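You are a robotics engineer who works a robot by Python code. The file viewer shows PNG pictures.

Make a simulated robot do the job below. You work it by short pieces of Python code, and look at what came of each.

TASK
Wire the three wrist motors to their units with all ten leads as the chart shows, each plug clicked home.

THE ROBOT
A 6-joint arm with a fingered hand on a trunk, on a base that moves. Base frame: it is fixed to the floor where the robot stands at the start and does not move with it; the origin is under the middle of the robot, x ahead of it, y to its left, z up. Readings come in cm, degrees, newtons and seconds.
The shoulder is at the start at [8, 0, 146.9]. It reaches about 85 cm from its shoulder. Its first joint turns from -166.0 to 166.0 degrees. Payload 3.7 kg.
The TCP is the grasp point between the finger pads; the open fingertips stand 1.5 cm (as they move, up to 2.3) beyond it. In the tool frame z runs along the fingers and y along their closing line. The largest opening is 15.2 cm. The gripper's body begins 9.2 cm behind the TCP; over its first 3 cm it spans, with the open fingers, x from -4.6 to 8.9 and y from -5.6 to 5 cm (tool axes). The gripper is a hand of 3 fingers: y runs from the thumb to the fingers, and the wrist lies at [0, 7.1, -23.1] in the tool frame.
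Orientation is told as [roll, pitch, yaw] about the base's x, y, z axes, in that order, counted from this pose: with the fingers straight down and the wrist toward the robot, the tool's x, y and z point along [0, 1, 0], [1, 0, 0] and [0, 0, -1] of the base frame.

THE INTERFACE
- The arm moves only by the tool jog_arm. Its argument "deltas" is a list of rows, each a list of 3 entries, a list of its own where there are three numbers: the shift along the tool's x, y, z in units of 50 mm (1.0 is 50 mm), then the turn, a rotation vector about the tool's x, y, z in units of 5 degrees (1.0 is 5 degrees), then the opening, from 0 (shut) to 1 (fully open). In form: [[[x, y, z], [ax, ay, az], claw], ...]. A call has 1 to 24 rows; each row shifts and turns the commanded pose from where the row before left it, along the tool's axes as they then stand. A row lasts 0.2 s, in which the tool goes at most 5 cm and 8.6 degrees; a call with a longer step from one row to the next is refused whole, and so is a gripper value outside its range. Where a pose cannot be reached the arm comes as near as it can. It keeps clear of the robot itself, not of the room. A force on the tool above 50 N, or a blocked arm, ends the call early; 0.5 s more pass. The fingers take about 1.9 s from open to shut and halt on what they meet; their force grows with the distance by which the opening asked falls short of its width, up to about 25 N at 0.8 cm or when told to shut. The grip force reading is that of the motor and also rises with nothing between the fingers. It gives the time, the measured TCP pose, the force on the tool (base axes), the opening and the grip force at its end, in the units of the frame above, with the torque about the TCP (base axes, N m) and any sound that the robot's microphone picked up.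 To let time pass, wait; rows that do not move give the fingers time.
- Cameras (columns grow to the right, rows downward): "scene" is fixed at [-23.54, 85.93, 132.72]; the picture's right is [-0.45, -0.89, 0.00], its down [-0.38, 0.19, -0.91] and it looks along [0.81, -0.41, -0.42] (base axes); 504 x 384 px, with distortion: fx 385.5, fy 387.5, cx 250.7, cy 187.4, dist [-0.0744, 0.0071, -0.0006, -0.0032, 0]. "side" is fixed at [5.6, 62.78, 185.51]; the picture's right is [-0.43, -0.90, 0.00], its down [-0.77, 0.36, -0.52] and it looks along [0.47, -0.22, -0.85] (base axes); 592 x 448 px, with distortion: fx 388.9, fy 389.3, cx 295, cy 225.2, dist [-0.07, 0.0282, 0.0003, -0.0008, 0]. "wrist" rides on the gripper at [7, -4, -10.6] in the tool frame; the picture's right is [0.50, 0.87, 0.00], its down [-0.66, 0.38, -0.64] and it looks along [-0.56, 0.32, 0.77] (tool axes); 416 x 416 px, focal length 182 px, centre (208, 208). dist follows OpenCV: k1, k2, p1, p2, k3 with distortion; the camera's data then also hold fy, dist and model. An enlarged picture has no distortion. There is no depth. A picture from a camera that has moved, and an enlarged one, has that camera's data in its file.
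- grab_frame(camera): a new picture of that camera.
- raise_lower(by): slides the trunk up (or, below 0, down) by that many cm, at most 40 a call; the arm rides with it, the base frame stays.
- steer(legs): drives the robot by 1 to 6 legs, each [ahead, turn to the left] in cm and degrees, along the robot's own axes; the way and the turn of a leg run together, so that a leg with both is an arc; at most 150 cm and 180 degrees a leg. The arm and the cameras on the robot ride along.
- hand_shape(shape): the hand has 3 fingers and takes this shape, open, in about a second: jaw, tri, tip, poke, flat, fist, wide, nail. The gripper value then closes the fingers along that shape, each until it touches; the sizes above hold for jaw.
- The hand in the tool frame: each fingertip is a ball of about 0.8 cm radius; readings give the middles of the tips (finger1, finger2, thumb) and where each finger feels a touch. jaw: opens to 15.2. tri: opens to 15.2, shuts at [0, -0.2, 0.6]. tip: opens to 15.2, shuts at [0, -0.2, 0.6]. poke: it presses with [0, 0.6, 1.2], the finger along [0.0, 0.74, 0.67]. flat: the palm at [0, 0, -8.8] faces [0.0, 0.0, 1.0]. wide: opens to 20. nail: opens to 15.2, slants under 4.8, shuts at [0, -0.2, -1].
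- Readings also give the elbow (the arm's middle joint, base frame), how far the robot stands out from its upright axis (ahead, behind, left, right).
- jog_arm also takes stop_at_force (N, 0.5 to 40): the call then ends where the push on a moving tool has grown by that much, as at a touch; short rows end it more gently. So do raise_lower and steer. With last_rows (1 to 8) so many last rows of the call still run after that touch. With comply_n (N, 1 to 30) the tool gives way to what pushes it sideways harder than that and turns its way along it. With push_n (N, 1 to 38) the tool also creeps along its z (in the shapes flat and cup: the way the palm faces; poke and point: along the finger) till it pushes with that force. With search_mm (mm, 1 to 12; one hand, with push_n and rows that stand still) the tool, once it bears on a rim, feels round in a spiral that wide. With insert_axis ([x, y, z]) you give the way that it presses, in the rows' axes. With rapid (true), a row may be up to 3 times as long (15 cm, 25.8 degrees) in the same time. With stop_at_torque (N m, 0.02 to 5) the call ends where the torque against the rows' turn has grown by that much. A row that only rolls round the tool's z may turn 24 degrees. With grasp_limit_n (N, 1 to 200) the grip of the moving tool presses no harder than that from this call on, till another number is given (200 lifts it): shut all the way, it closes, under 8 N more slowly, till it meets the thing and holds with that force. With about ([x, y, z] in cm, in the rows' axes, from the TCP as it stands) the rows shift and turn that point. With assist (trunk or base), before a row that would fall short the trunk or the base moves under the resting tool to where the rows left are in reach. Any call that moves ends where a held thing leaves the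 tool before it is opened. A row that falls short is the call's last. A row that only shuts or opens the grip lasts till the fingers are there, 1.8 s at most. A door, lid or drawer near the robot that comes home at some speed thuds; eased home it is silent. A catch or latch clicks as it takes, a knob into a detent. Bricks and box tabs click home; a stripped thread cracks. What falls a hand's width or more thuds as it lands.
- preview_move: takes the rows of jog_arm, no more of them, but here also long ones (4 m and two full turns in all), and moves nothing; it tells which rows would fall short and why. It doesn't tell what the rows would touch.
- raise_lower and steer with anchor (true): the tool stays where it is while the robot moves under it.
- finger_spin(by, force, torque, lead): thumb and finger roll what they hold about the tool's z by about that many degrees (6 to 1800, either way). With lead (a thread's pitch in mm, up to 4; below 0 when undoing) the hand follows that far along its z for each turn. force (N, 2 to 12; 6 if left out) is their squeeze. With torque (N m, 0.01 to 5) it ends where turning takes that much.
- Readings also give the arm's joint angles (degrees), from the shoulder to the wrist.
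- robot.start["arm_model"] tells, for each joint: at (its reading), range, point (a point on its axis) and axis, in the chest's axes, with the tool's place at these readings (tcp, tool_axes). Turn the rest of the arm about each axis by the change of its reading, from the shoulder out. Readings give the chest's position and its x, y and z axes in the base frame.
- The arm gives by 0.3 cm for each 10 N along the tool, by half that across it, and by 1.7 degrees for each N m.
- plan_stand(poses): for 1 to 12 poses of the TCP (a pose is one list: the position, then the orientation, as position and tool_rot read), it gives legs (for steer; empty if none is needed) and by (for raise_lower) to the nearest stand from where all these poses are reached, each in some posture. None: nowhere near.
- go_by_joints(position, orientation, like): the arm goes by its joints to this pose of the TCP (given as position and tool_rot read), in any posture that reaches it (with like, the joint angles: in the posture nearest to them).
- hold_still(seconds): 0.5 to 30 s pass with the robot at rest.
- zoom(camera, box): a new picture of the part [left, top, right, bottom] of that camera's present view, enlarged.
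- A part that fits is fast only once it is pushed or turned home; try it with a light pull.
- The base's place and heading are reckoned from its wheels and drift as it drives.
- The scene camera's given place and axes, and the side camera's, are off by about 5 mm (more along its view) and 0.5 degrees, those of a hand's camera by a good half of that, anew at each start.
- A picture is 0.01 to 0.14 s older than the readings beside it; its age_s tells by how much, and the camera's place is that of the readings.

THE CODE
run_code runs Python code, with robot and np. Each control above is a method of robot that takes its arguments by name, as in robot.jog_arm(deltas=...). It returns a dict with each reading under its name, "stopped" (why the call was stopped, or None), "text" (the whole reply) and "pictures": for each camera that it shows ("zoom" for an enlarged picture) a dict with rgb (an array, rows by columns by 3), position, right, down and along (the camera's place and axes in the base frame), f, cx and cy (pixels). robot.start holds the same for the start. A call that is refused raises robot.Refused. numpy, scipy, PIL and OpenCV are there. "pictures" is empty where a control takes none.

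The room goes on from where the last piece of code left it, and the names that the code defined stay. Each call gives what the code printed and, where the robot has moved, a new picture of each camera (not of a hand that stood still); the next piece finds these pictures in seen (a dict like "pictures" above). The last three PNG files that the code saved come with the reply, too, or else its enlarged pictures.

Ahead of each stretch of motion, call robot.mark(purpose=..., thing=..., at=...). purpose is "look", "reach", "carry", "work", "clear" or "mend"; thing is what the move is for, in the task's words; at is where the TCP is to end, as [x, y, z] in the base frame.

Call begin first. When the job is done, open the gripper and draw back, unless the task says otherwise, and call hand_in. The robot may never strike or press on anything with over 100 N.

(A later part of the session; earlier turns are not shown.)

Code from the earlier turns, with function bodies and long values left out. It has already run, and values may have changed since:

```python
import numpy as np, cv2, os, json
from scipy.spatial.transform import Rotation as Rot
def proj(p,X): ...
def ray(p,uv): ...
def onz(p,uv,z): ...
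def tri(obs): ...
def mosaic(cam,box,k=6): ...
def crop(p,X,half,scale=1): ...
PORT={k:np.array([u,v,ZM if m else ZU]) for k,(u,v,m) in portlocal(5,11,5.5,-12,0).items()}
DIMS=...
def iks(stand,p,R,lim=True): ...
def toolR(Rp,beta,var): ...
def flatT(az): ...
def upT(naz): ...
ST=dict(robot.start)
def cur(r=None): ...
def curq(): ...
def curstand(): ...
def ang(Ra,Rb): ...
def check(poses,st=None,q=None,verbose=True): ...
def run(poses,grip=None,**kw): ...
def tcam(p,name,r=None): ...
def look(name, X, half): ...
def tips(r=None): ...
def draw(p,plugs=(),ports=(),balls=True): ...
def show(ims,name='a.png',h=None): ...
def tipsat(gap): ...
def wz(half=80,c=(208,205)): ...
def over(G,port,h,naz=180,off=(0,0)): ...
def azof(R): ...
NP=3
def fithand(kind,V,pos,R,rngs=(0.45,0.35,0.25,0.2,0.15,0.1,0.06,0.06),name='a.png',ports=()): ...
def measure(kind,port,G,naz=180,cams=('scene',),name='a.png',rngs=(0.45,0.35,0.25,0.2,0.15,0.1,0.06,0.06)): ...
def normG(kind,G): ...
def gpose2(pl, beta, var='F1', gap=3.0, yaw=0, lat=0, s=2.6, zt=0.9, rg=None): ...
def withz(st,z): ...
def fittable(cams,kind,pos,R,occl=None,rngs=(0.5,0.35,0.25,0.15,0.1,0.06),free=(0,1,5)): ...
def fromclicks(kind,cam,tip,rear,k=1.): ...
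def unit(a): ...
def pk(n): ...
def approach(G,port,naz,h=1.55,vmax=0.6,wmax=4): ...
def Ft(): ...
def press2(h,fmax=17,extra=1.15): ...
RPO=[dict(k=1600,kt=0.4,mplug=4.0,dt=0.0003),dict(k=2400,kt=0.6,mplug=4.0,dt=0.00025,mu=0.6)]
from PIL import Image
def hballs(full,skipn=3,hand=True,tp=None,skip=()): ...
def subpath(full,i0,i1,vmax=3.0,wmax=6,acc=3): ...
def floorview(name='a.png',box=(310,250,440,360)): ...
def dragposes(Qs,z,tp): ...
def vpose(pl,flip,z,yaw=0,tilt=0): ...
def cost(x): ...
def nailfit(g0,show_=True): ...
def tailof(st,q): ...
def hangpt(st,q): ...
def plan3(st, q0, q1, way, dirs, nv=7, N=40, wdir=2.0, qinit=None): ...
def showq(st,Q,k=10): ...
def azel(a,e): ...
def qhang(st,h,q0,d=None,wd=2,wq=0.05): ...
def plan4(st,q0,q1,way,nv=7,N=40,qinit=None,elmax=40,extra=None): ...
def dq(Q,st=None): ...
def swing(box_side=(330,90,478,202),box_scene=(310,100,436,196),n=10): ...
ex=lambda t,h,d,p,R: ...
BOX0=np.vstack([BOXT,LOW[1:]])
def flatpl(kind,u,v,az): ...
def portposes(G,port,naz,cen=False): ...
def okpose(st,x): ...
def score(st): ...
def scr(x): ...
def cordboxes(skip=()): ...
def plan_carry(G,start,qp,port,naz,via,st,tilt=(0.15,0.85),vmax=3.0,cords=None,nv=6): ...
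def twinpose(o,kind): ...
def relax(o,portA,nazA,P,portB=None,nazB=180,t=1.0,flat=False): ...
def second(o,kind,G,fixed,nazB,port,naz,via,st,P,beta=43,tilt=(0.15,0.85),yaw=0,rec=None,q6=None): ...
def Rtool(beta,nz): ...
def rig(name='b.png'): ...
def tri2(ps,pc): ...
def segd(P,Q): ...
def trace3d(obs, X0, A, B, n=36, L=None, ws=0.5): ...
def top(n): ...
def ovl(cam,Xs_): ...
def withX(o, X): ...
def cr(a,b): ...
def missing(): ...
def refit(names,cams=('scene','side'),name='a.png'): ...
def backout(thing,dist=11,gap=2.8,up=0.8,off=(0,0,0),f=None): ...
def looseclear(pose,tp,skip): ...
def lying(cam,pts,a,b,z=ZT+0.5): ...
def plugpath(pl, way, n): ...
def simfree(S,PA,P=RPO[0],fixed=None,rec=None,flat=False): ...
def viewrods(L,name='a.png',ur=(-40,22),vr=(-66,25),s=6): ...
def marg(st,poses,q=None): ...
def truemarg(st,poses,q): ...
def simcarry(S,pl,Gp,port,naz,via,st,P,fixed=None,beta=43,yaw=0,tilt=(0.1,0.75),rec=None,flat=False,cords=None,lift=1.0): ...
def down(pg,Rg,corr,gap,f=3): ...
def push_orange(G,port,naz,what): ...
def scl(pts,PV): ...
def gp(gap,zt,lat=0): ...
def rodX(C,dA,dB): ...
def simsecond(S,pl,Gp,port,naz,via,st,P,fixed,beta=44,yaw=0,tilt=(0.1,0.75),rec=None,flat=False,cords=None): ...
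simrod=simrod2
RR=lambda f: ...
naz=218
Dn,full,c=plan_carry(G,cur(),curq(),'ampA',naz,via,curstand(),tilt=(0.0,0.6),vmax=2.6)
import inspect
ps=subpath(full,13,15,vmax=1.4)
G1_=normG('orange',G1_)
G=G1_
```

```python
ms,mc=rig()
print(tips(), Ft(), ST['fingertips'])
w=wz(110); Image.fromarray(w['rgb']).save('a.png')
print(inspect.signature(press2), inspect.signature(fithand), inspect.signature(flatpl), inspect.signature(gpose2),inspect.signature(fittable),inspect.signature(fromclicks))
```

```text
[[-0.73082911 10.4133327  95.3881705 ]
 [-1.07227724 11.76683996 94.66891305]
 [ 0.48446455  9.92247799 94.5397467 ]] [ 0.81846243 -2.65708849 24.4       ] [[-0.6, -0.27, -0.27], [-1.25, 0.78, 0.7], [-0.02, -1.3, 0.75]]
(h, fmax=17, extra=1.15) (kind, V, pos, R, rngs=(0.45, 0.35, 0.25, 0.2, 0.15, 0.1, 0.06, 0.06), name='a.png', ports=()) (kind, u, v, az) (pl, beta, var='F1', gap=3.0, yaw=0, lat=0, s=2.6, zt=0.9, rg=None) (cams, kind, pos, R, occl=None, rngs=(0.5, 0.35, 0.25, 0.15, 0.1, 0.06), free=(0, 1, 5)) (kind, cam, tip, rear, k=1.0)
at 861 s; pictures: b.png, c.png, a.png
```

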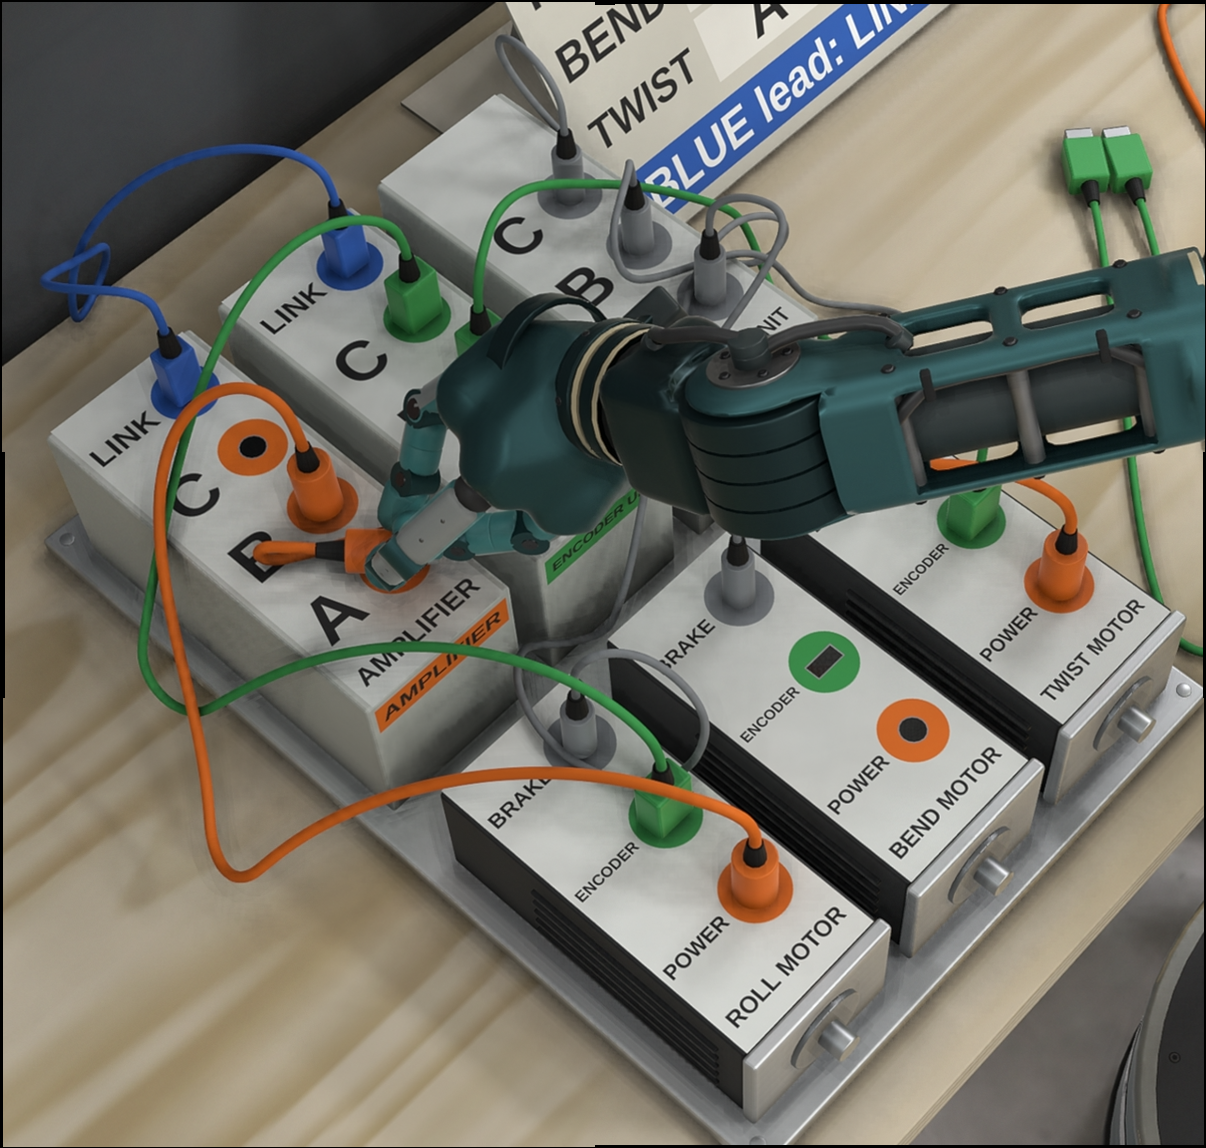

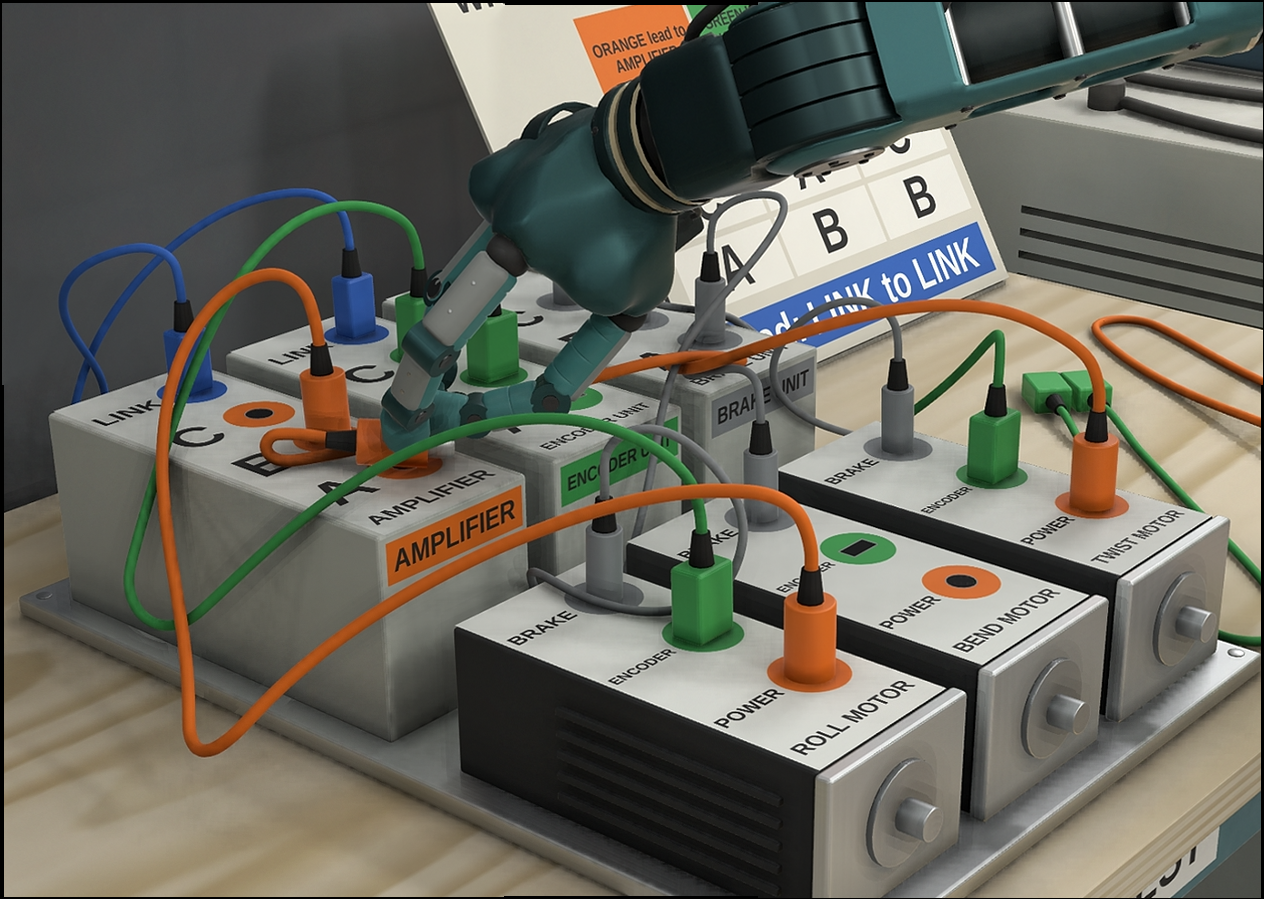

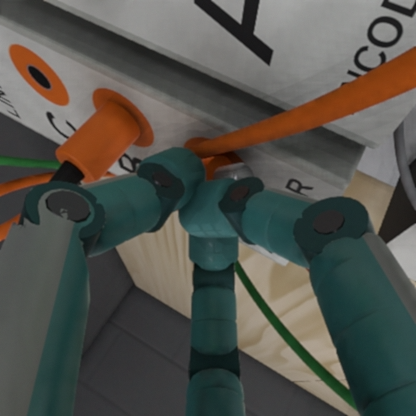

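```python
X=PORT['ampA']+[0,1,1]
Vs=crop(look('scene',X,6),X,170,3); Vd=crop(look('side',X,6),X,170,3)
show([Vs['rgb'],Vd['rgb']],h=760)
print(Vs['rgb'].shape, Vs.keys())
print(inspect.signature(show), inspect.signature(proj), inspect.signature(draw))
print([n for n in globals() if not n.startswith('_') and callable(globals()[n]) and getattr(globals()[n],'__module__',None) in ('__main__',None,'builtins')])
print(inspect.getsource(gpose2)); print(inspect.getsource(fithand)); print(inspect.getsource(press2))
```

```text
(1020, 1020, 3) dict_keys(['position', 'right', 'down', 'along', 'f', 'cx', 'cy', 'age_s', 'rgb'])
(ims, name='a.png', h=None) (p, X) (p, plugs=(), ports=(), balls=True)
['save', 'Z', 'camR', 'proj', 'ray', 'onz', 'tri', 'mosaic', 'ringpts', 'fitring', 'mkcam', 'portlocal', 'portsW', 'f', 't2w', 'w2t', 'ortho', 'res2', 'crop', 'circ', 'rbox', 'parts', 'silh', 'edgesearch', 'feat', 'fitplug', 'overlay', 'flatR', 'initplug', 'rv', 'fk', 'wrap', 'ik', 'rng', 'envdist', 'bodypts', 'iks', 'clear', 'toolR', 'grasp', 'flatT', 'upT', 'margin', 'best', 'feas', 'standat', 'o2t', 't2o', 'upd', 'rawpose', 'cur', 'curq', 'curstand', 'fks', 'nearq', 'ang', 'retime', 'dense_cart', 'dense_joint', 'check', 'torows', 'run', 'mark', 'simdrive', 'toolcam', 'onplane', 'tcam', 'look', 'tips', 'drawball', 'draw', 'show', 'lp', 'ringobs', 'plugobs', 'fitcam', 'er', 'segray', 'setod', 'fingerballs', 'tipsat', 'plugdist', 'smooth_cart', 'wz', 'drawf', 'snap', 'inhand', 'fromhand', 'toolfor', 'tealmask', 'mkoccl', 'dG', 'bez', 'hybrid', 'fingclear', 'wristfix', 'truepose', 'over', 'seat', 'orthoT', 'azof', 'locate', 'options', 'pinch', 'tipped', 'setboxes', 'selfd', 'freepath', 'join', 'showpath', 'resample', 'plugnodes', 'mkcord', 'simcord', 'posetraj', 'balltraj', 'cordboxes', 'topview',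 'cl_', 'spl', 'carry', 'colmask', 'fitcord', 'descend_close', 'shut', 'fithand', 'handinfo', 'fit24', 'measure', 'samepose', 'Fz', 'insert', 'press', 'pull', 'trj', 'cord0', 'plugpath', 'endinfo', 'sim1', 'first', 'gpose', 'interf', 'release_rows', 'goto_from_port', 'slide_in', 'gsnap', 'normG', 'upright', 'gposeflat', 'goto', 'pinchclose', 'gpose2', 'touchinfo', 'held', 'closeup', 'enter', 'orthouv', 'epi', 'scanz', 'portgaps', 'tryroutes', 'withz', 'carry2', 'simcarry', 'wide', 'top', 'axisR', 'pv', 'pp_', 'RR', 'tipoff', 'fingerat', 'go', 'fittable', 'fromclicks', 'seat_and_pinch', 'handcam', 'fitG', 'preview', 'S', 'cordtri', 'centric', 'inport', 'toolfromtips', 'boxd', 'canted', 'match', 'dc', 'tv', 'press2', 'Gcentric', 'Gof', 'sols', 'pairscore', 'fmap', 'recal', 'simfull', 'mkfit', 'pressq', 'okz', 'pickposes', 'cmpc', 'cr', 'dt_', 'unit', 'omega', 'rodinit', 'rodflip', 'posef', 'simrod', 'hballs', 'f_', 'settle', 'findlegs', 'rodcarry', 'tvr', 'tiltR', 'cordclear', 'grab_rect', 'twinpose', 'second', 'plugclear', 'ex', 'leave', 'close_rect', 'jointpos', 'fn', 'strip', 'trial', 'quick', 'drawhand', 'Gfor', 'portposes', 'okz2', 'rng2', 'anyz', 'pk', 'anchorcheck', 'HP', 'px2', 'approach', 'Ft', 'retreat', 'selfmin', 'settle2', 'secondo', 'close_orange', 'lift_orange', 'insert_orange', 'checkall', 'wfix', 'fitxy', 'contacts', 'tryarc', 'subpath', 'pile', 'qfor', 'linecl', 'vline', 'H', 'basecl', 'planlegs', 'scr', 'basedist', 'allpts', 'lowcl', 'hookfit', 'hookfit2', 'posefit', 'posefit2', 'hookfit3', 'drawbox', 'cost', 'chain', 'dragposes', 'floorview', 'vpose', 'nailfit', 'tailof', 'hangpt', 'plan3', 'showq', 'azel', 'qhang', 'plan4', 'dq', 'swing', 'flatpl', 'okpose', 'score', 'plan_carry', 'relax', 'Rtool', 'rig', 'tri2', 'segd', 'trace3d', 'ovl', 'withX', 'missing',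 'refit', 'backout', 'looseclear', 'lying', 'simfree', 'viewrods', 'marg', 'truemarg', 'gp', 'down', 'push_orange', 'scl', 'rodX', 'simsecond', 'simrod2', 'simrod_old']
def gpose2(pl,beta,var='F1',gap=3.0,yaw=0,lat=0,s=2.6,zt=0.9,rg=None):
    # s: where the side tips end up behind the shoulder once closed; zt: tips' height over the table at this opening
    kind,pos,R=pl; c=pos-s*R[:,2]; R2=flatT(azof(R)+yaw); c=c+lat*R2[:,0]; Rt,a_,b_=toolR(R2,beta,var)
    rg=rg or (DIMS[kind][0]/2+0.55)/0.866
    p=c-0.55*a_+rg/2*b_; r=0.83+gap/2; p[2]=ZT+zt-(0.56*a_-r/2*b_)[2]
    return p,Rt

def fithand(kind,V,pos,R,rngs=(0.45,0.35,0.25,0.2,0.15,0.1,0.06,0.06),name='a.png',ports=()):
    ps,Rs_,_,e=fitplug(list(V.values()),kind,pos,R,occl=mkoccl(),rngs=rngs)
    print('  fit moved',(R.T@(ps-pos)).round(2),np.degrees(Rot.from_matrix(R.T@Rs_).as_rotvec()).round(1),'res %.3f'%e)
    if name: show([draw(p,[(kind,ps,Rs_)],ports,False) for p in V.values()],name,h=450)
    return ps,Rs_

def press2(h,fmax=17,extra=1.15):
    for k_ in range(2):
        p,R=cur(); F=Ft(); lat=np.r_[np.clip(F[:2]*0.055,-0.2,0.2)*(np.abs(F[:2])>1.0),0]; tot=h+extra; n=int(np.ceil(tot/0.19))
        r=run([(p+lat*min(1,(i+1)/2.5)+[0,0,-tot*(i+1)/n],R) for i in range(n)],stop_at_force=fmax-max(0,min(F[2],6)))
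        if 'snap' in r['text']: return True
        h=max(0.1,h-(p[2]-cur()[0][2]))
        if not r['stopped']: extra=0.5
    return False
at 861 s; pictures: a.png
```

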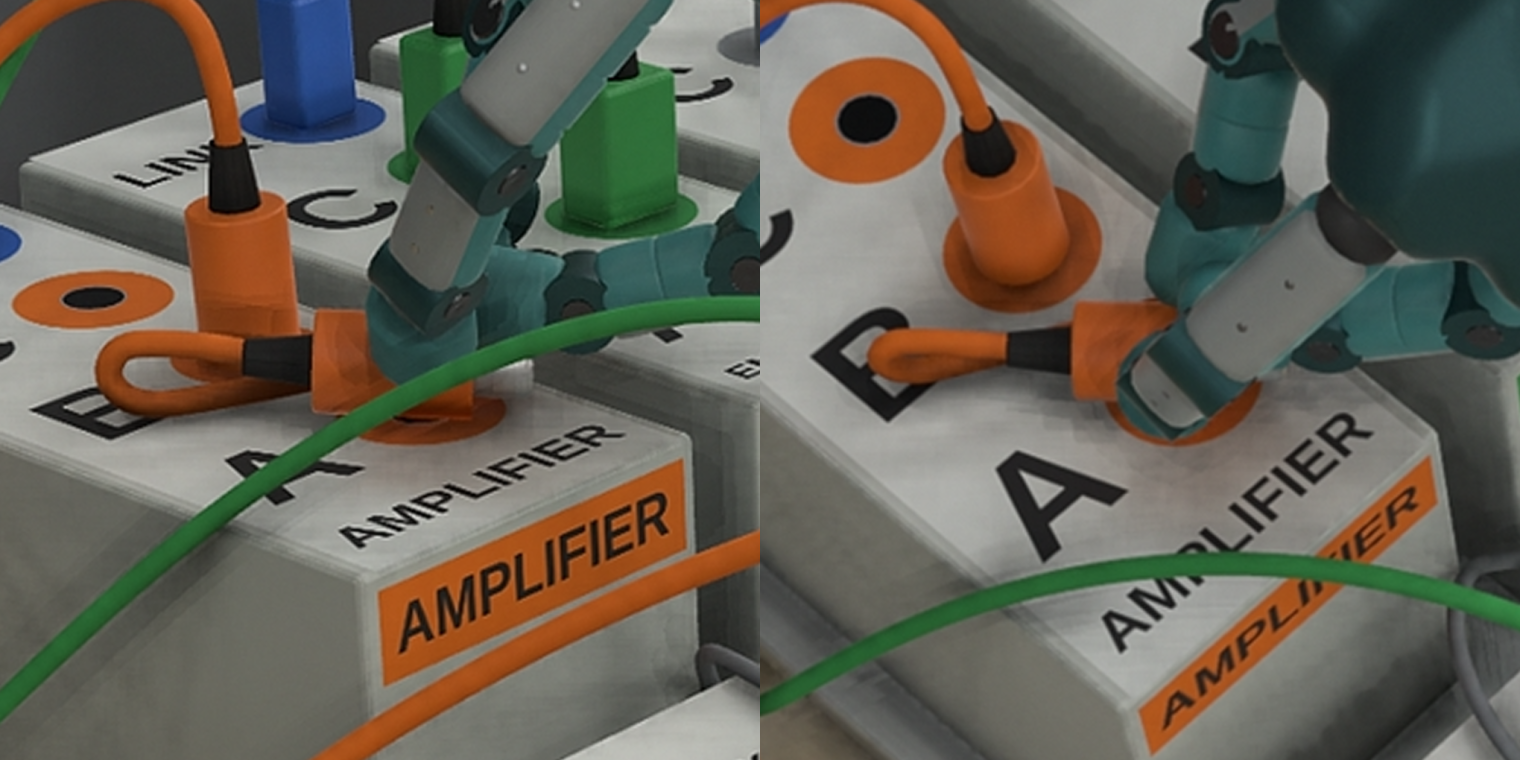

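```python
kk=1020/760
rear=tri2(Vs,np.array([245,356])*kk,Vd,np.array([1007-760,351])*kk) if False else None
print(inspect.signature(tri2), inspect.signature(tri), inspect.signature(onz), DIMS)
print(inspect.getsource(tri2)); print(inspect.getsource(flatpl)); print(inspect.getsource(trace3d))
```

```text
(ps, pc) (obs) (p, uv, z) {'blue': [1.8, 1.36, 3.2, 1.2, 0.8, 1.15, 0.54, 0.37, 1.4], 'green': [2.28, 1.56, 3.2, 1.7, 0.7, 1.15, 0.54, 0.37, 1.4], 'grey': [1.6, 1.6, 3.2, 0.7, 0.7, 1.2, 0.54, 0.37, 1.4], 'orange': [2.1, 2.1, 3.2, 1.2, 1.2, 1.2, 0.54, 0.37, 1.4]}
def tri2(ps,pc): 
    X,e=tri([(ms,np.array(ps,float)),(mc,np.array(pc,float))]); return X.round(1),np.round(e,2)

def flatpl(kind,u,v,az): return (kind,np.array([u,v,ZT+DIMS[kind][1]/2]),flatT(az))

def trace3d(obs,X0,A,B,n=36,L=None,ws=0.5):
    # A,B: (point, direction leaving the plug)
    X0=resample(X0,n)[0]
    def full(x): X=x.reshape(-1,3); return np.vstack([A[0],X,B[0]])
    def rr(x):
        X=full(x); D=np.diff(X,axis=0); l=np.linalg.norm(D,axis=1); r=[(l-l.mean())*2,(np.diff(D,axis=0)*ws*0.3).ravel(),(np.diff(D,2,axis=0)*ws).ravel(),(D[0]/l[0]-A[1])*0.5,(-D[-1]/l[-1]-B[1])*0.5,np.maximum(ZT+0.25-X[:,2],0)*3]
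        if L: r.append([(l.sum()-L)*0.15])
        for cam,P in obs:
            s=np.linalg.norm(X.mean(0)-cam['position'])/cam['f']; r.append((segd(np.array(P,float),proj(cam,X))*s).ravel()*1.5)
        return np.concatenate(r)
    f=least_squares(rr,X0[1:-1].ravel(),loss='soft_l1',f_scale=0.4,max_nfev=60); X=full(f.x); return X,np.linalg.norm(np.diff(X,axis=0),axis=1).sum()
at 861 s; pictures: none, as the robot has not moved
```

```python
def t3(a,b):
    X,e=tri([(Vs,np.array(a,float)*kk),(Vd,(np.array(b,float)-[760,0])*kk)]); return X.round(2),np.round(e,2)
print('boot end',t3((243,356),(1007,351)))
print('body rear',t3((313,362),(1073,351)))
print('loop apex',t3((104,372),(874,356)))
print('nose tip',onz(Vs,np.array([531,383])*kk,93.95))
b0=t3((243,356),(1007,351))[0]; b1=t3((313,362),(1073,351))[0]
d=(b1-b0)/np.linalg.norm(b1-b0); print(d, np.degrees(np.arctan2(d[1],d[0])))
az=np.degrees(np.arctan2(d[1],d[0])); R0=flatT(az); pos0=b1+R0[:,2]*3.2
ps_,Rs_=fithand('orange',{'a':Vs,'b':Vd},pos0,R0,ports=['ampA'])
print(ps_,Rs_[:,2],azof(Rs_))
T=tips(); 
for t in T: print(((t-ps_)@Rs_).round(2))
print(Rs_.round(2))
```

```text
boot end (array([ 2.4 , 13.5 , 94.29]), array([0.01, 0.01]))
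body rear (array([ 1.49, 12.49, 94.08]), array([0.03, 0.03]))
loop apex (array([ 4.55, 15.35, 93.98]), array([0.03, 0.03]))
nose tip [-2.49869681 10.2806481  93.95      ]
[-0.66152521 -0.73422029 -0.15265966] -132.01853878001782
  fit moved [-0.23 -0.24  0.01] [  5.3  -3.2 -18.7] res 0.008
[-0.82897027 10.25593956 93.8403738 ] [-0.7177929  -0.69145048 -0.08166755] -136.070881977858
[-0.54  1.43 -0.31]
[-1.43  0.31 -0.94]
[ 0.88  0.98 -0.77]
[[ 0.68  0.17 -0.72]
 [-0.66 -0.29 -0.69]
 [-0.32  0.94 -0.08]]
at 861 s; pictures: a.png
```

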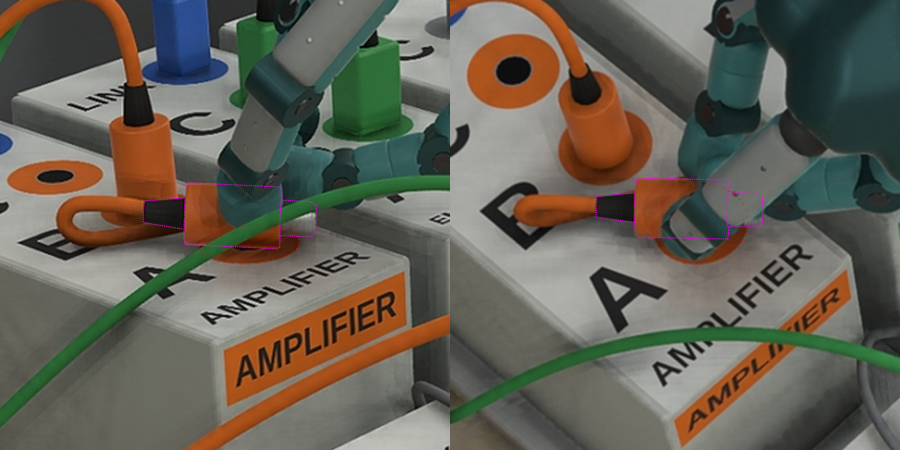

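```python
X=np.array([-4,-4,96.])
a=crop(look('scene',X,6),X,170,3); b=crop(look('side',X,6),X,170,3)
w=tcam(mosaic('wrist',[208,0,416,208],k=3),'wrist')
show([a['rgb'],b['rgb'],w['rgb']],h=700)
```

```text
at 861 s; pictures: none, as the robot has not moved
```

View /tmp/a.png

```text
The path /tmp/a.png does not exist. Please provide a valid path.
```

```python
import os; print(os.getcwd())
show([a['rgb'],w['rgb']],'b.png',h=800)
```

```text
/workdir/runs/start0
at 861 s; pictures: b.png
```

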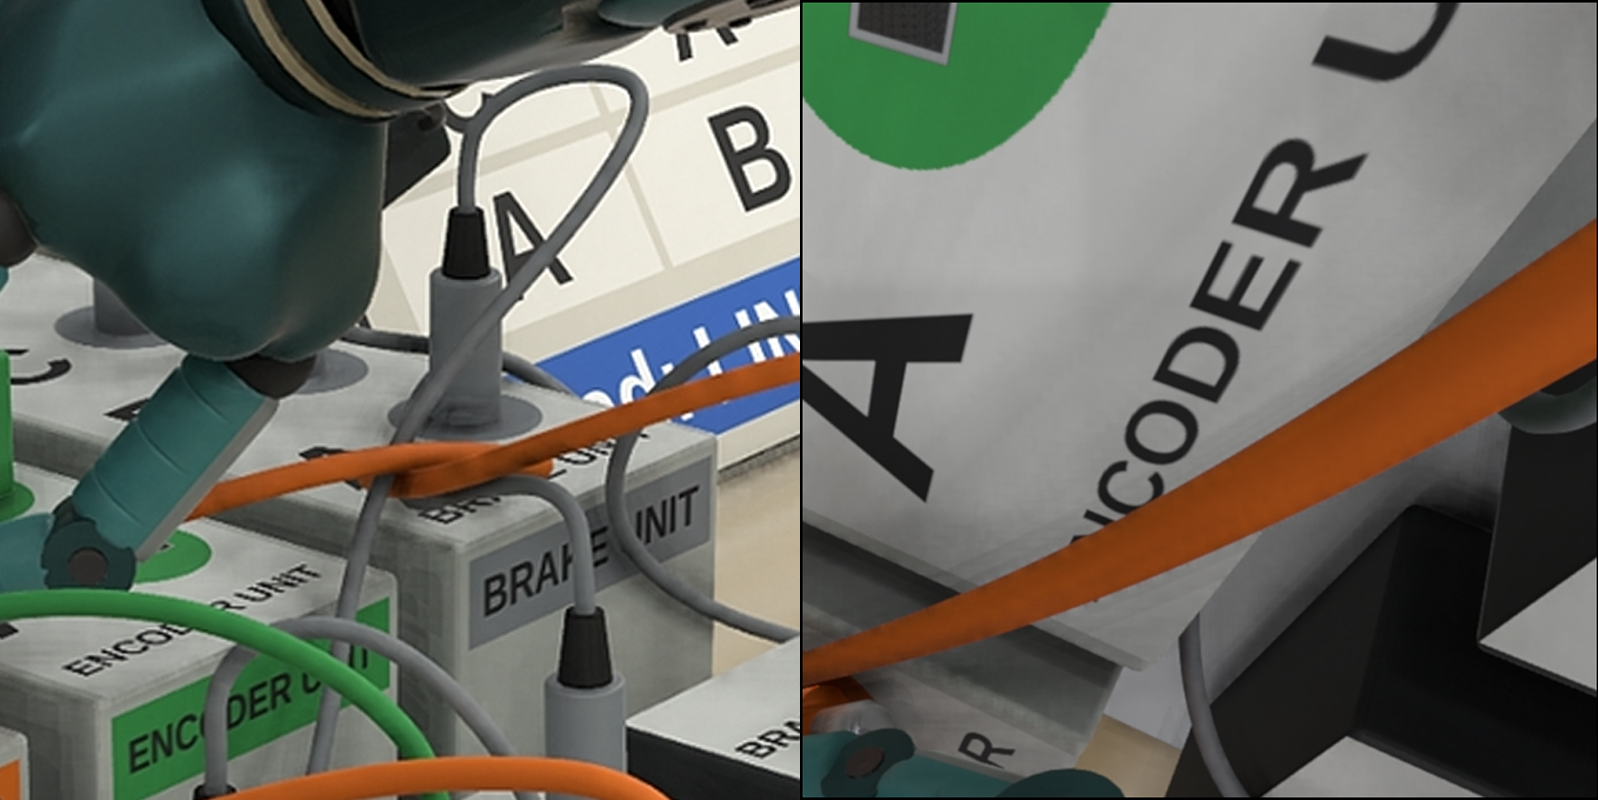

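```python
ms,mc=rig('x.png')
# rough 3-D trace of the cord from twistP to the lying plug
print(tri2((1070,530),(1098,410)), tri2((1030,482),(1075,345)))
for z in (95,96,97): print(z,[onz(mc,np.array(p,float),z).round(1).tolist() for p in [(600,373),(660,362),(700,352),(735,357),(685,368),(760,338)]])
def onv(cam,uv,P0,n):
    o=cam['position']; d=ray(cam,np.array(uv,float)); d=d[1] if isinstance(d,tuple) else d
    return o+d*((P0-o)@n)/(d@n)
P0=PORT['twistP']; P1=np.array([-5,-3.5,0]); dd=(P1-P0)*[1,1,0]; n=np.array([-dd[1],dd[0],0])/np.linalg.norm(dd)
print([onv(mc,p,P0,n).round(1).tolist() for p in [(1098,410),(1090,365),(1050,328),(960,303),(860,312),(780,333),(720,358),(685,368)]])
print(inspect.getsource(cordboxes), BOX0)
```

```text
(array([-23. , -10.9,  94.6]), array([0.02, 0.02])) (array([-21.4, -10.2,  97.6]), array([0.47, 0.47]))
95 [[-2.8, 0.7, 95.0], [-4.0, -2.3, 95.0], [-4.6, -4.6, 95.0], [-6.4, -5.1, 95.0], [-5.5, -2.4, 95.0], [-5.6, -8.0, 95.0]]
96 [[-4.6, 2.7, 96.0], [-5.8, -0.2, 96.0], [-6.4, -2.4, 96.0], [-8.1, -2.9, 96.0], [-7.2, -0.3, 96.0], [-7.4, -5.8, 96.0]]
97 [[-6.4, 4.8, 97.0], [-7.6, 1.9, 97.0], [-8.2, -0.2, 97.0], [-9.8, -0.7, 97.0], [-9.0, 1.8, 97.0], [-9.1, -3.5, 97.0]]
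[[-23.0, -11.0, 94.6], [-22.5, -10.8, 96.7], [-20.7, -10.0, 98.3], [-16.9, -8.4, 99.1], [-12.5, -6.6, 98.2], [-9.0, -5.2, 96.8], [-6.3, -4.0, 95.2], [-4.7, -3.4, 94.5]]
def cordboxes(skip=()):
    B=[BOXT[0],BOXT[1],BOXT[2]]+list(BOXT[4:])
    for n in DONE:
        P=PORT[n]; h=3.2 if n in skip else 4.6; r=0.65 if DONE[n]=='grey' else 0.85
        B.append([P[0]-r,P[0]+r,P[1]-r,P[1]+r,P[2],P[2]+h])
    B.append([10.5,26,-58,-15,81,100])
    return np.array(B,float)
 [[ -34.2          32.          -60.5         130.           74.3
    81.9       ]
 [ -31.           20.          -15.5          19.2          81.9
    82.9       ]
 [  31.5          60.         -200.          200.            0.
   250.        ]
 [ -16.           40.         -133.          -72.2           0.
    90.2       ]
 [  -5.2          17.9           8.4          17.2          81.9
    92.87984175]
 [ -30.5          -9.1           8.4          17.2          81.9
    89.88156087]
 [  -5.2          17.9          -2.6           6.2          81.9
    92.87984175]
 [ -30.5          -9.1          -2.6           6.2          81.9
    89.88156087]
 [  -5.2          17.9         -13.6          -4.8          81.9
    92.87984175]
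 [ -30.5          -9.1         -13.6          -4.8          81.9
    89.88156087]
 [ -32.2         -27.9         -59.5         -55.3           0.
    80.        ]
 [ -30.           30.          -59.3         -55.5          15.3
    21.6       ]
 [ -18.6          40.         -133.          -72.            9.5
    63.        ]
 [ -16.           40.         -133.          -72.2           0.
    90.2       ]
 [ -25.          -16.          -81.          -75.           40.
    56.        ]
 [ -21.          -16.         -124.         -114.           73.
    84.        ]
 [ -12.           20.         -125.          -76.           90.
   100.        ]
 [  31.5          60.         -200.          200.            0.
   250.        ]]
at 861 s; pictures: x.png, c.png
```

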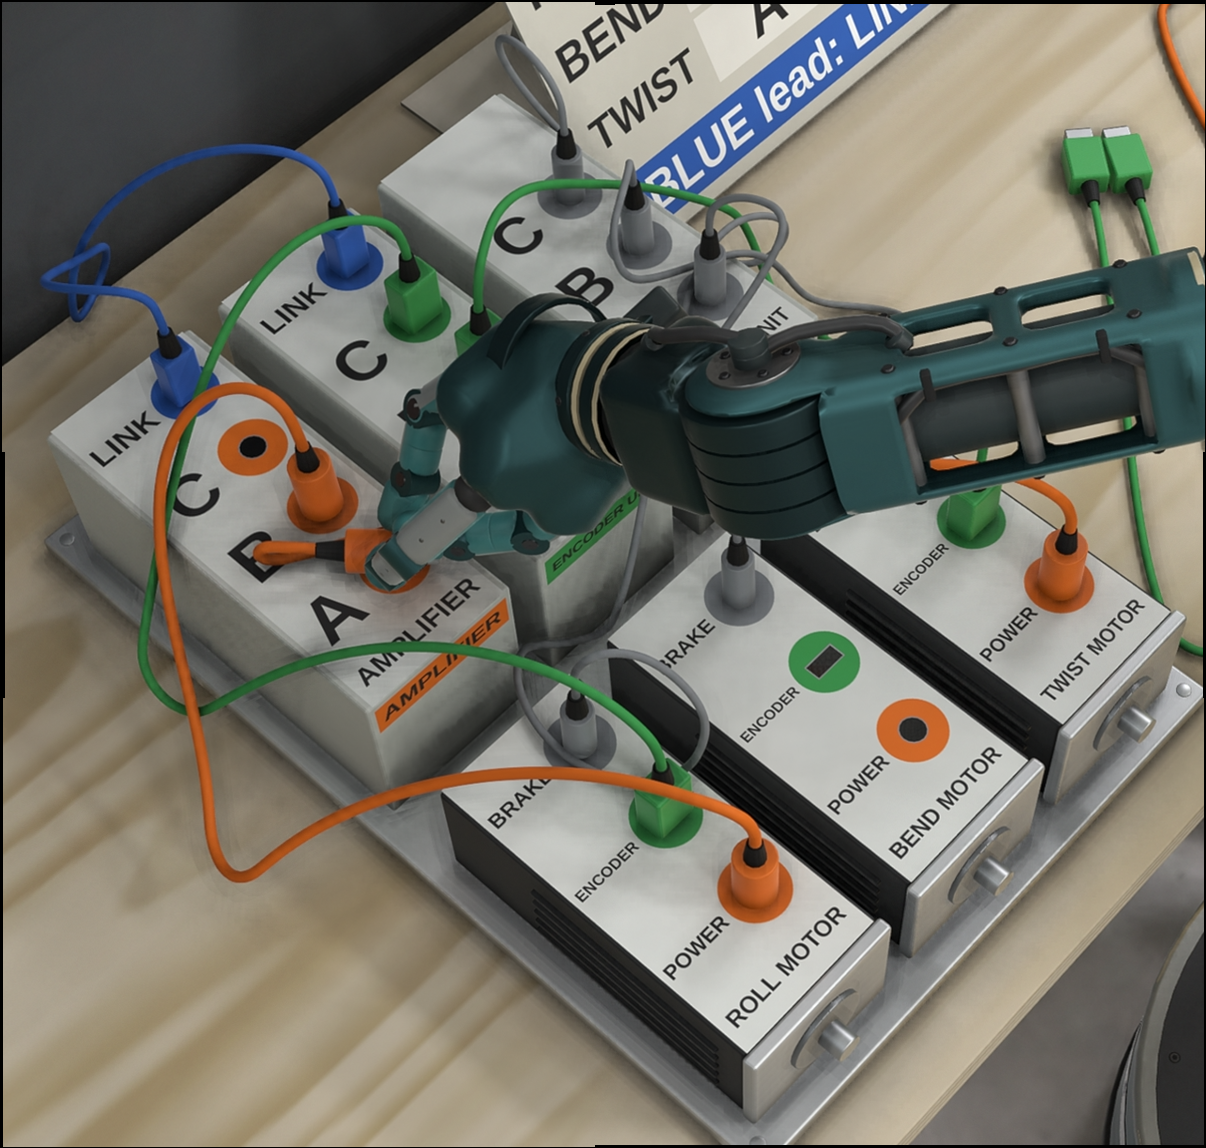

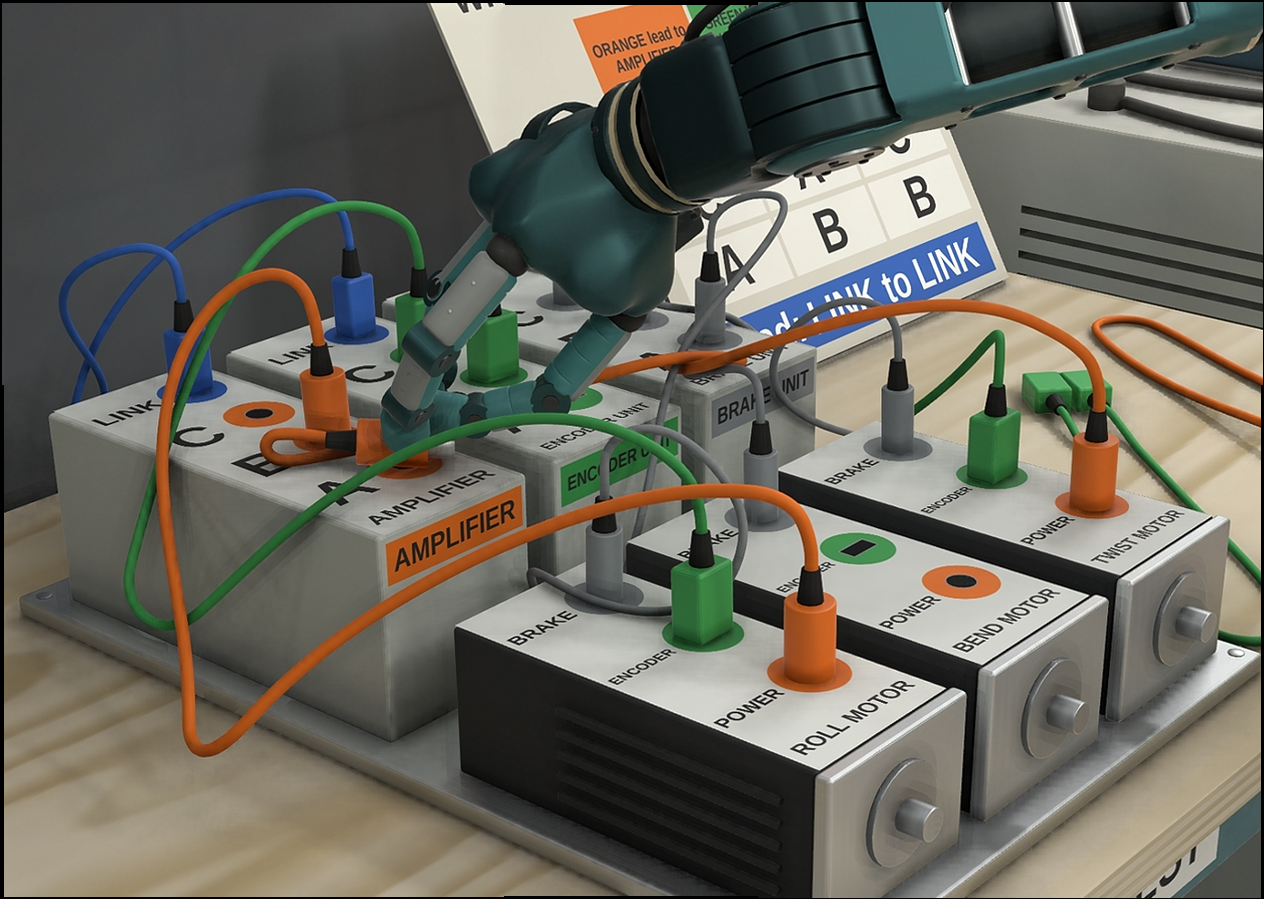

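```python
C=np.array([[-23,-11,94.5],[-22.5,-10.8,96.7],[-20.7,-10,98.3],[-16.9,-8.4,99.1],[-12.5,-6.2,98.2],[-9,-3.8,96.8],[-6.8,-2.0,95.6],[-5.2,-1.6,95.0],[-3.9,-2.8,94.9],[-3.8,-4.6,94.9],[-5.0,-5.6,95.1],[-6.3,-4.9,95.5],[-6.3,-3.0,96.0],[-5.3,-0.6,95.9],[-3.6,3,95.2],[-1.8,6.5,94.3],[0.2,9.5,93.5],[1.6,11.8,93.15],[3.3,14.0,93.15],[4.4,15.2,93.4],[4.55,15.35,94.1],[3.8,14.7,94.5],[2.4,13.5,94.29]])
print(np.linalg.norm(np.diff(C,axis=0),axis=1).sum())
Xr=rodX(C,np.array([0,0,-1.]),Rs_[:,2]); print(np.linalg.norm(np.diff(Xr,axis=0),axis=1).round(2))
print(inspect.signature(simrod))
```

```text
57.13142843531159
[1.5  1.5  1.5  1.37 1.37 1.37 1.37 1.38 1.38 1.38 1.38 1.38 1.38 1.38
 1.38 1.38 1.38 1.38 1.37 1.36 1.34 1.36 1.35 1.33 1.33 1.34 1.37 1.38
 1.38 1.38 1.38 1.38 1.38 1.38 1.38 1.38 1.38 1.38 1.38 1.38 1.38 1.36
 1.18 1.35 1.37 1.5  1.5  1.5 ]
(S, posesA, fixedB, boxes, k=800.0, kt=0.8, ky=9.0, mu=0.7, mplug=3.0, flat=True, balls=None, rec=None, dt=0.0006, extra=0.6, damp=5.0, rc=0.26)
at 861 s; pictures: none, as the robot has not moved
```

```python
C=np.array([[-23,-11,94.5],[-22.5,-10.8,96.7],[-20.7,-10,98.3],[-16.9,-8.2,99.2],[-12.5,-5.6,98.6],[-9,-3.0,97.1],[-6.6,-1.6,95.6],[-4.4,-1.8,94.7],[-2.6,-3.4,94.2],[-2.0,-5.6,94.0],[-3.2,-7.2,94.2],[-5.2,-7.0,94.7],[-6.4,-5.2,95.4],[-6.3,-3.0,96.1],[-5.3,-0.6,96.0],[-3.6,3,95.2],[-1.8,6.5,94.3],[0.2,9.5,93.5],[1.6,11.8,93.15],[3.3,14.0,93.15],[4.4,15.2,93.4],[4.65,15.45,94.1],[3.8,14.7,94.6],[2.4,13.5,94.29]])
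print(np.linalg.norm(np.diff(C,axis=0),axis=1).sum())
Xr=rodX(C,np.array([0,0,-1.]),Rs_[:,2])
def ptrod(X,tw=0):
    E=unit(X[1:]-X[:-1]); n=upT(180)[:,1].copy(); N=[n]
    for i,(e0,e1) in enumerate(zip(E[:-1],E[1:])):
        ax=np.cross(e0,e1); s=np.linalg.norm(ax); n=Rot.from_rotvec(ax/max(s,1e-9)*np.arctan2(s,e0@e1)).as_matrix()@n
        if NP<=i<len(E)-NP: n=Rot.from_rotvec(e1*np.radians(tw)/(len(E)-2*NP)).as_matrix()@n
        N.append(n)
    return dict(X=X.copy(),N=np.array(N),O=np.zeros((len(E)-1,3)))
import time
outs=[]; recs=[]
for P_,tw in [(RPO[0],0),(RPO[1],0),(dict(k=800,kt=0.6,mplug=4.0,dt=0.0003),0)]:
    t0=time.time(); rec=[]
    PA=[(PORT['twistP'],upT(180))]*4
    try:
        o=simrod(ptrod(Xr,tw),PA,None,cordboxes(['twistP']),balls=hballs(None,hand=False),flat=False,rec=rec,extra=0.8,**P_)
        outs.append(o['X']); recs.append(rec); print(round(time.time()-t0),len(rec),o['X'][::4].round().astype(int).tolist(),o['X'][-1].round(1),o['X'][-4].round(1))
    except Exception as e: print(e)
viewrods([[Xr,x] for x in outs],ur=(-36,24),vr=(-25,35),s=7)
```

```text
63.24561038902448
3 9 [[-23, -11, 90], [-24, -11, 96], [-28, -14, 96], [-31, -16, 91], [-33, -17, 85], [-35, -17, 79], [-35, -18, 73], [-35, -18, 67], [-35, -18, 61], [-35, -18, 55], [-35, -18, 49], [-35, -18, 44], [-35, -17, 38]] [-35.4 -17.4  37.5] [-35.2 -17.5  42. ]
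code583:18: RuntimeWarning: invalid value encountered in cast
  outs.append(o['X']); recs.append(rec); print(round(time.time()-t0),len(rec),o['X'][::4].round().astype(int).tolist(),o['X'][-1].round(1),o['X'][-4].round(1))
4 8 [[-23, -11, 90], [-9223372036854775808, -9223372036854775808, -9223372036854775808], [-9223372036854775808, -9223372036854775808, -9223372036854775808], [-9223372036854775808, -9223372036854775808, -9223372036854775808], [-9223372036854775808, -9223372036854775808, -9223372036854775808], [-9223372036854775808, -9223372036854775808, -9223372036854775808], [-9223372036854775808, -9223372036854775808, -9223372036854775808], [-9223372036854775808, -9223372036854775808, -9223372036854775808], [-9223372036854775808, -9223372036854775808, -9223372036854775808], [-9223372036854775808, -9223372036854775808, -9223372036854775808], [-9223372036854775808, -9223372036854775808, -9223372036854775808], [-9223372036854775808, -9223372036854775808, -9223372036854775808], [-9223372036854775808, -9223372036854775808, -9223372036854775808]] [ 3.85096038e+144 -5.87738352e+143 -2.65175127e+144] [-1.03972658e+145  9.25802745e+144  5.21892727e+144]
4 9 [[-23, -11, 90], [-23, -11, 96], [-19, -7, 97], [-14, -4, 94], [-9, -3, 92], [-4, -5, 92], [-4, -8, 97], [-9, -5, 98], [-10, 0, 95], [-8, 5, 93], [-4, 10, 93], [-1, 15, 93], [2, 21, 93]] [ 1.5 20.6 92.7] [-0.4 16.6 93.2]
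Traceback (most recent call last):
  File "code583", line 20, in <module>
    viewrods([[Xr,x] for x in outs],ur=(-36,24),vr=(-25,35),s=7)
    ~~~~~~~~^^^^^^^^^^^^^^^^^^^^^^^^^^^^^^^^^^^^^^^^^^^^^^^^^^^^
  File "code519", line 11, in viewrods
    ims=[topview([((150,150,255),x) for x in STATIC.values()]+[((0,0,0) if i==0 else (200,60,0),X) for i,X in enumerate(Xs_)],ur=ur,vr=vr,s=s) for Xs_ in L]
         ~~~~~~~^^^^^^^^^^^^^^^^^^^^^^^^^^^^^^^^^^^^^^^^^^^^^^^^^^^^^^^^^^^^^^^^^^^^^^^^^^^^^^^^^^^^^^^^^^^^^^^^^^^^^^^^^^^^^^^^^^^^^^^^^^^^^^
  File "code43", line 62, in topview
    for a,b in zip(X[:-1],X[1:]): cv2.line(im,f(a),f(b),COL.get(k,k),3 if a[2]>ZM-0.5 else 1,cv2.LINE_AA)
                                  ~~~~~~~~^^^^^^^^^^^^^^^^^^^^^^^^^^^^^^^^^^^^^^^^^^^^^^^^^^^^^^^^^^^^^^^
cv2.error: OpenCV(4.12.0) :-1: error: (-5:Bad argument) in function 'line'
> Overload resolution failed:
>  - Can't parse 'pt2'. Sequence item with index 0 has a wrong type
>  - Can't parse 'pt2'. Sequence item with index 0 has a wrong type
at 861 s; pictures: none, as the robot has not moved
```

```python
outs=[]; recs=[]
for P_,tw in [(dict(k=1600,kt=0.4,mplug=4.0),0),(dict(k=2400,kt=0.6,mplug=4.0,mu=0.6),0),(dict(k=800,kt=0.6,mplug=4.0),0),(dict(k=1600,kt=0.4,mplug=4.0),180),(dict(k=1600,kt=0.4,mplug=4.0),-180),(dict(k=1200,kt=0.6,mplug=4.0,damp=15),0)]:
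    t0=time.time(); rec=[]
    PA=[(PORT['twistP'],upT(180))]*4
    o=simrod(ptrod(Xr,tw),PA,None,cordboxes(['twistP']),balls=hballs(None,hand=False),flat=False,rec=rec,extra=0.8,dt=0.00008,**P_)
    if np.isfinite(o['X']).all() and np.abs(o['X']).max()<300:
        outs.append(o['X']); recs.append(rec); print(round(time.time()-t0),len(rec),o['X'][::4].round().astype(int).tolist(),o['X'][-1].round(1),o['X'][-4].round(1))
    else: print('nan')
viewrods([[Xr,x] for x in outs],ur=(-36,24),vr=(-25,35),s=7)
```

```text
19 8 [[-23, -11, 90], [-23, -11, 96], [-20, -7, 99], [-16, -3, 96], [-12, -1, 92], [-7, -2, 89], [-2, -4, 91], [-1, -6, 96], [-6, -6, 100], [-12, -5, 100], [-17, -4, 98], [-22, -2, 95], [-26, -2, 91]] [-26.4  -1.7  90.7] [-23.1  -2.3  93.6]
20 8 [[-23, -11, 90], [-23, -11, 96], [-19, -8, 99], [-14, -5, 98], [-9, -4, 95], [-3, -7, 93], [-1, -11, 96], [-4, -11, 100], [-8, -7, 100], [-10, -2, 96], [-12, 2, 93], [-17, 6, 91], [-22, 9, 91]] [-21.6   9.1  90.7] [-17.9   6.6  91. ]
19 8 [[-23, -11, 90], [-23, -11, 96], [-20, -6, 98], [-18, -3, 94], [-16, -4, 88], [-11, -3, 84], [-7, 0, 83], [-5, 5, 87], [-8, 8, 91], [-13, 9, 92], [-19, 8, 90], [-24, 8, 87], [-29, 7, 84]] [-29.    7.1  83.7] [-25.1   7.4  85.8]
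18 8 [[-23, -11, 90], [-23, -11, 96], [-18, -10, 99], [-12, -8, 99], [-7, -6, 97], [-3, -2, 95], [-1, 3, 93], [-1, 9, 93], [-5, 13, 93], [-11, 14, 92], [-16, 11, 91], [-21, 7, 91], [-24, 2, 91]] [-24.1   1.8  90.7] [-21.5   5.4  90.8]
17 8 [[-23, -11, 90], [-23, -11, 96], [-18, -9, 99], [-13, -7, 99], [-8, -4, 97], [-4, 0, 95], [-1, 5, 95], [-1, 11, 96], [-5, 15, 98], [-11, 16, 97], [-16, 13, 95], [-21, 11, 93], [-25, 8, 90]] [-25.4   7.6  90. ] [-22.    9.9  91.9]
17 8 [[-23, -11, 90], [-23, -11, 96], [-19, -7, 98], [-15, -4, 95], [-10, -2, 92], [-4, -4, 92], [-3, -7, 95], [-8, -7, 98], [-10, -2, 96], [-9, 4, 94], [-6, 9, 93], [-3, 14, 93], [1, 18, 94]] [ 0.9 18.4 93.8] [-1.9 14.9 93.5]
at 861 s; pictures: a.png
```

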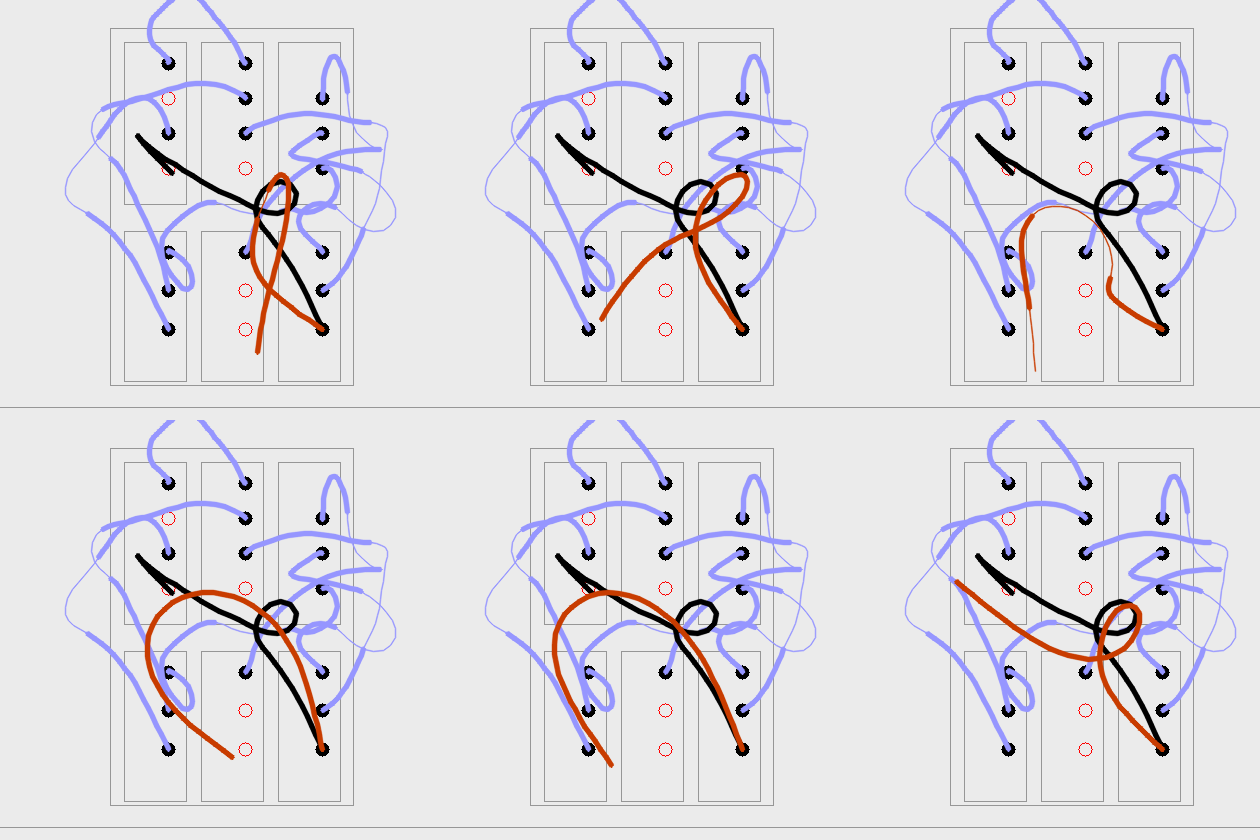

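```python
st=curstand(); print(st)
```

```text
(np.float64(-54.99289376840002), np.float64(-34.95357410141229), np.float64(30.775290568051044), np.float64(147.35014311498426))
at 861 s; pictures: none, as the robot has not moved
```

```python
p0,R0_=cur(); q0=curq()
PLG=('orange',ps_.copy(),Rs_.copy()); azp=azof(Rs_)
def pivpose(beta,gap,tip,az=azp):
    Rt,a_,b_=toolR(flatT(az),beta,'F1'); return tip-Rt@tipsat(gap)[0],Rt
print(ang(pivpose(125,0,np.zeros(3))[1],R0_), ang(pivpose(125,0,np.zeros(3),218)[1],R0_))
tipP=ps_-flatT(azp)[:,2]*0.4+[0,0,1.65]
for z in (147.3,144,140,136,132,128):
    s=withz(st,z); row=[]
    for be in (125,110,100,90,80,70,60,50):
        x=pivpose(be,2.9,tipP); o=[q for q in iks(s,*x) if q[4]<0 and abs(q[0])<100 and abs(q[3])<150]
        row.append(o[0].round().astype(int).tolist() if o else None)
    print(z,row)
```

```text
4.619927424849782 2.9913258426607894
147.3 [[-17, 37, 43, -62, -43, -71], None, None, None, None, None, None, None]
144 [[-17, 35, 54, -54, -48, -82], [-16, 50, 30, -49, -51, -89], None, None, None, None, None, None]
140 [[-17, 34, 64, -48, -53, -91], [-16, 47, 45, -43, -60, -99], None, None, None, None, None, None]
136 [[-17, 35, 72, -44, -59, -98], [-16, 47, 54, -40, -66, -106], [-16, 61, 27, -40, -64, -104], None, None, None, None, None]
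132 [[-17, 37, 77, -41, -64, -104], [-16, 49, 60, -38, -72, -111], [-16, 60, 39, -37, -72, -111], None, None, None, None, None]
128 [[-17, 39, 82, -40, -70, -109], [-16, 51, 65, -37, -77, -115], [-16, 61, 45, -36, -78, -115], None, None, None, None, None]
at 861 s; pictures: none, as the robot has not moved
```

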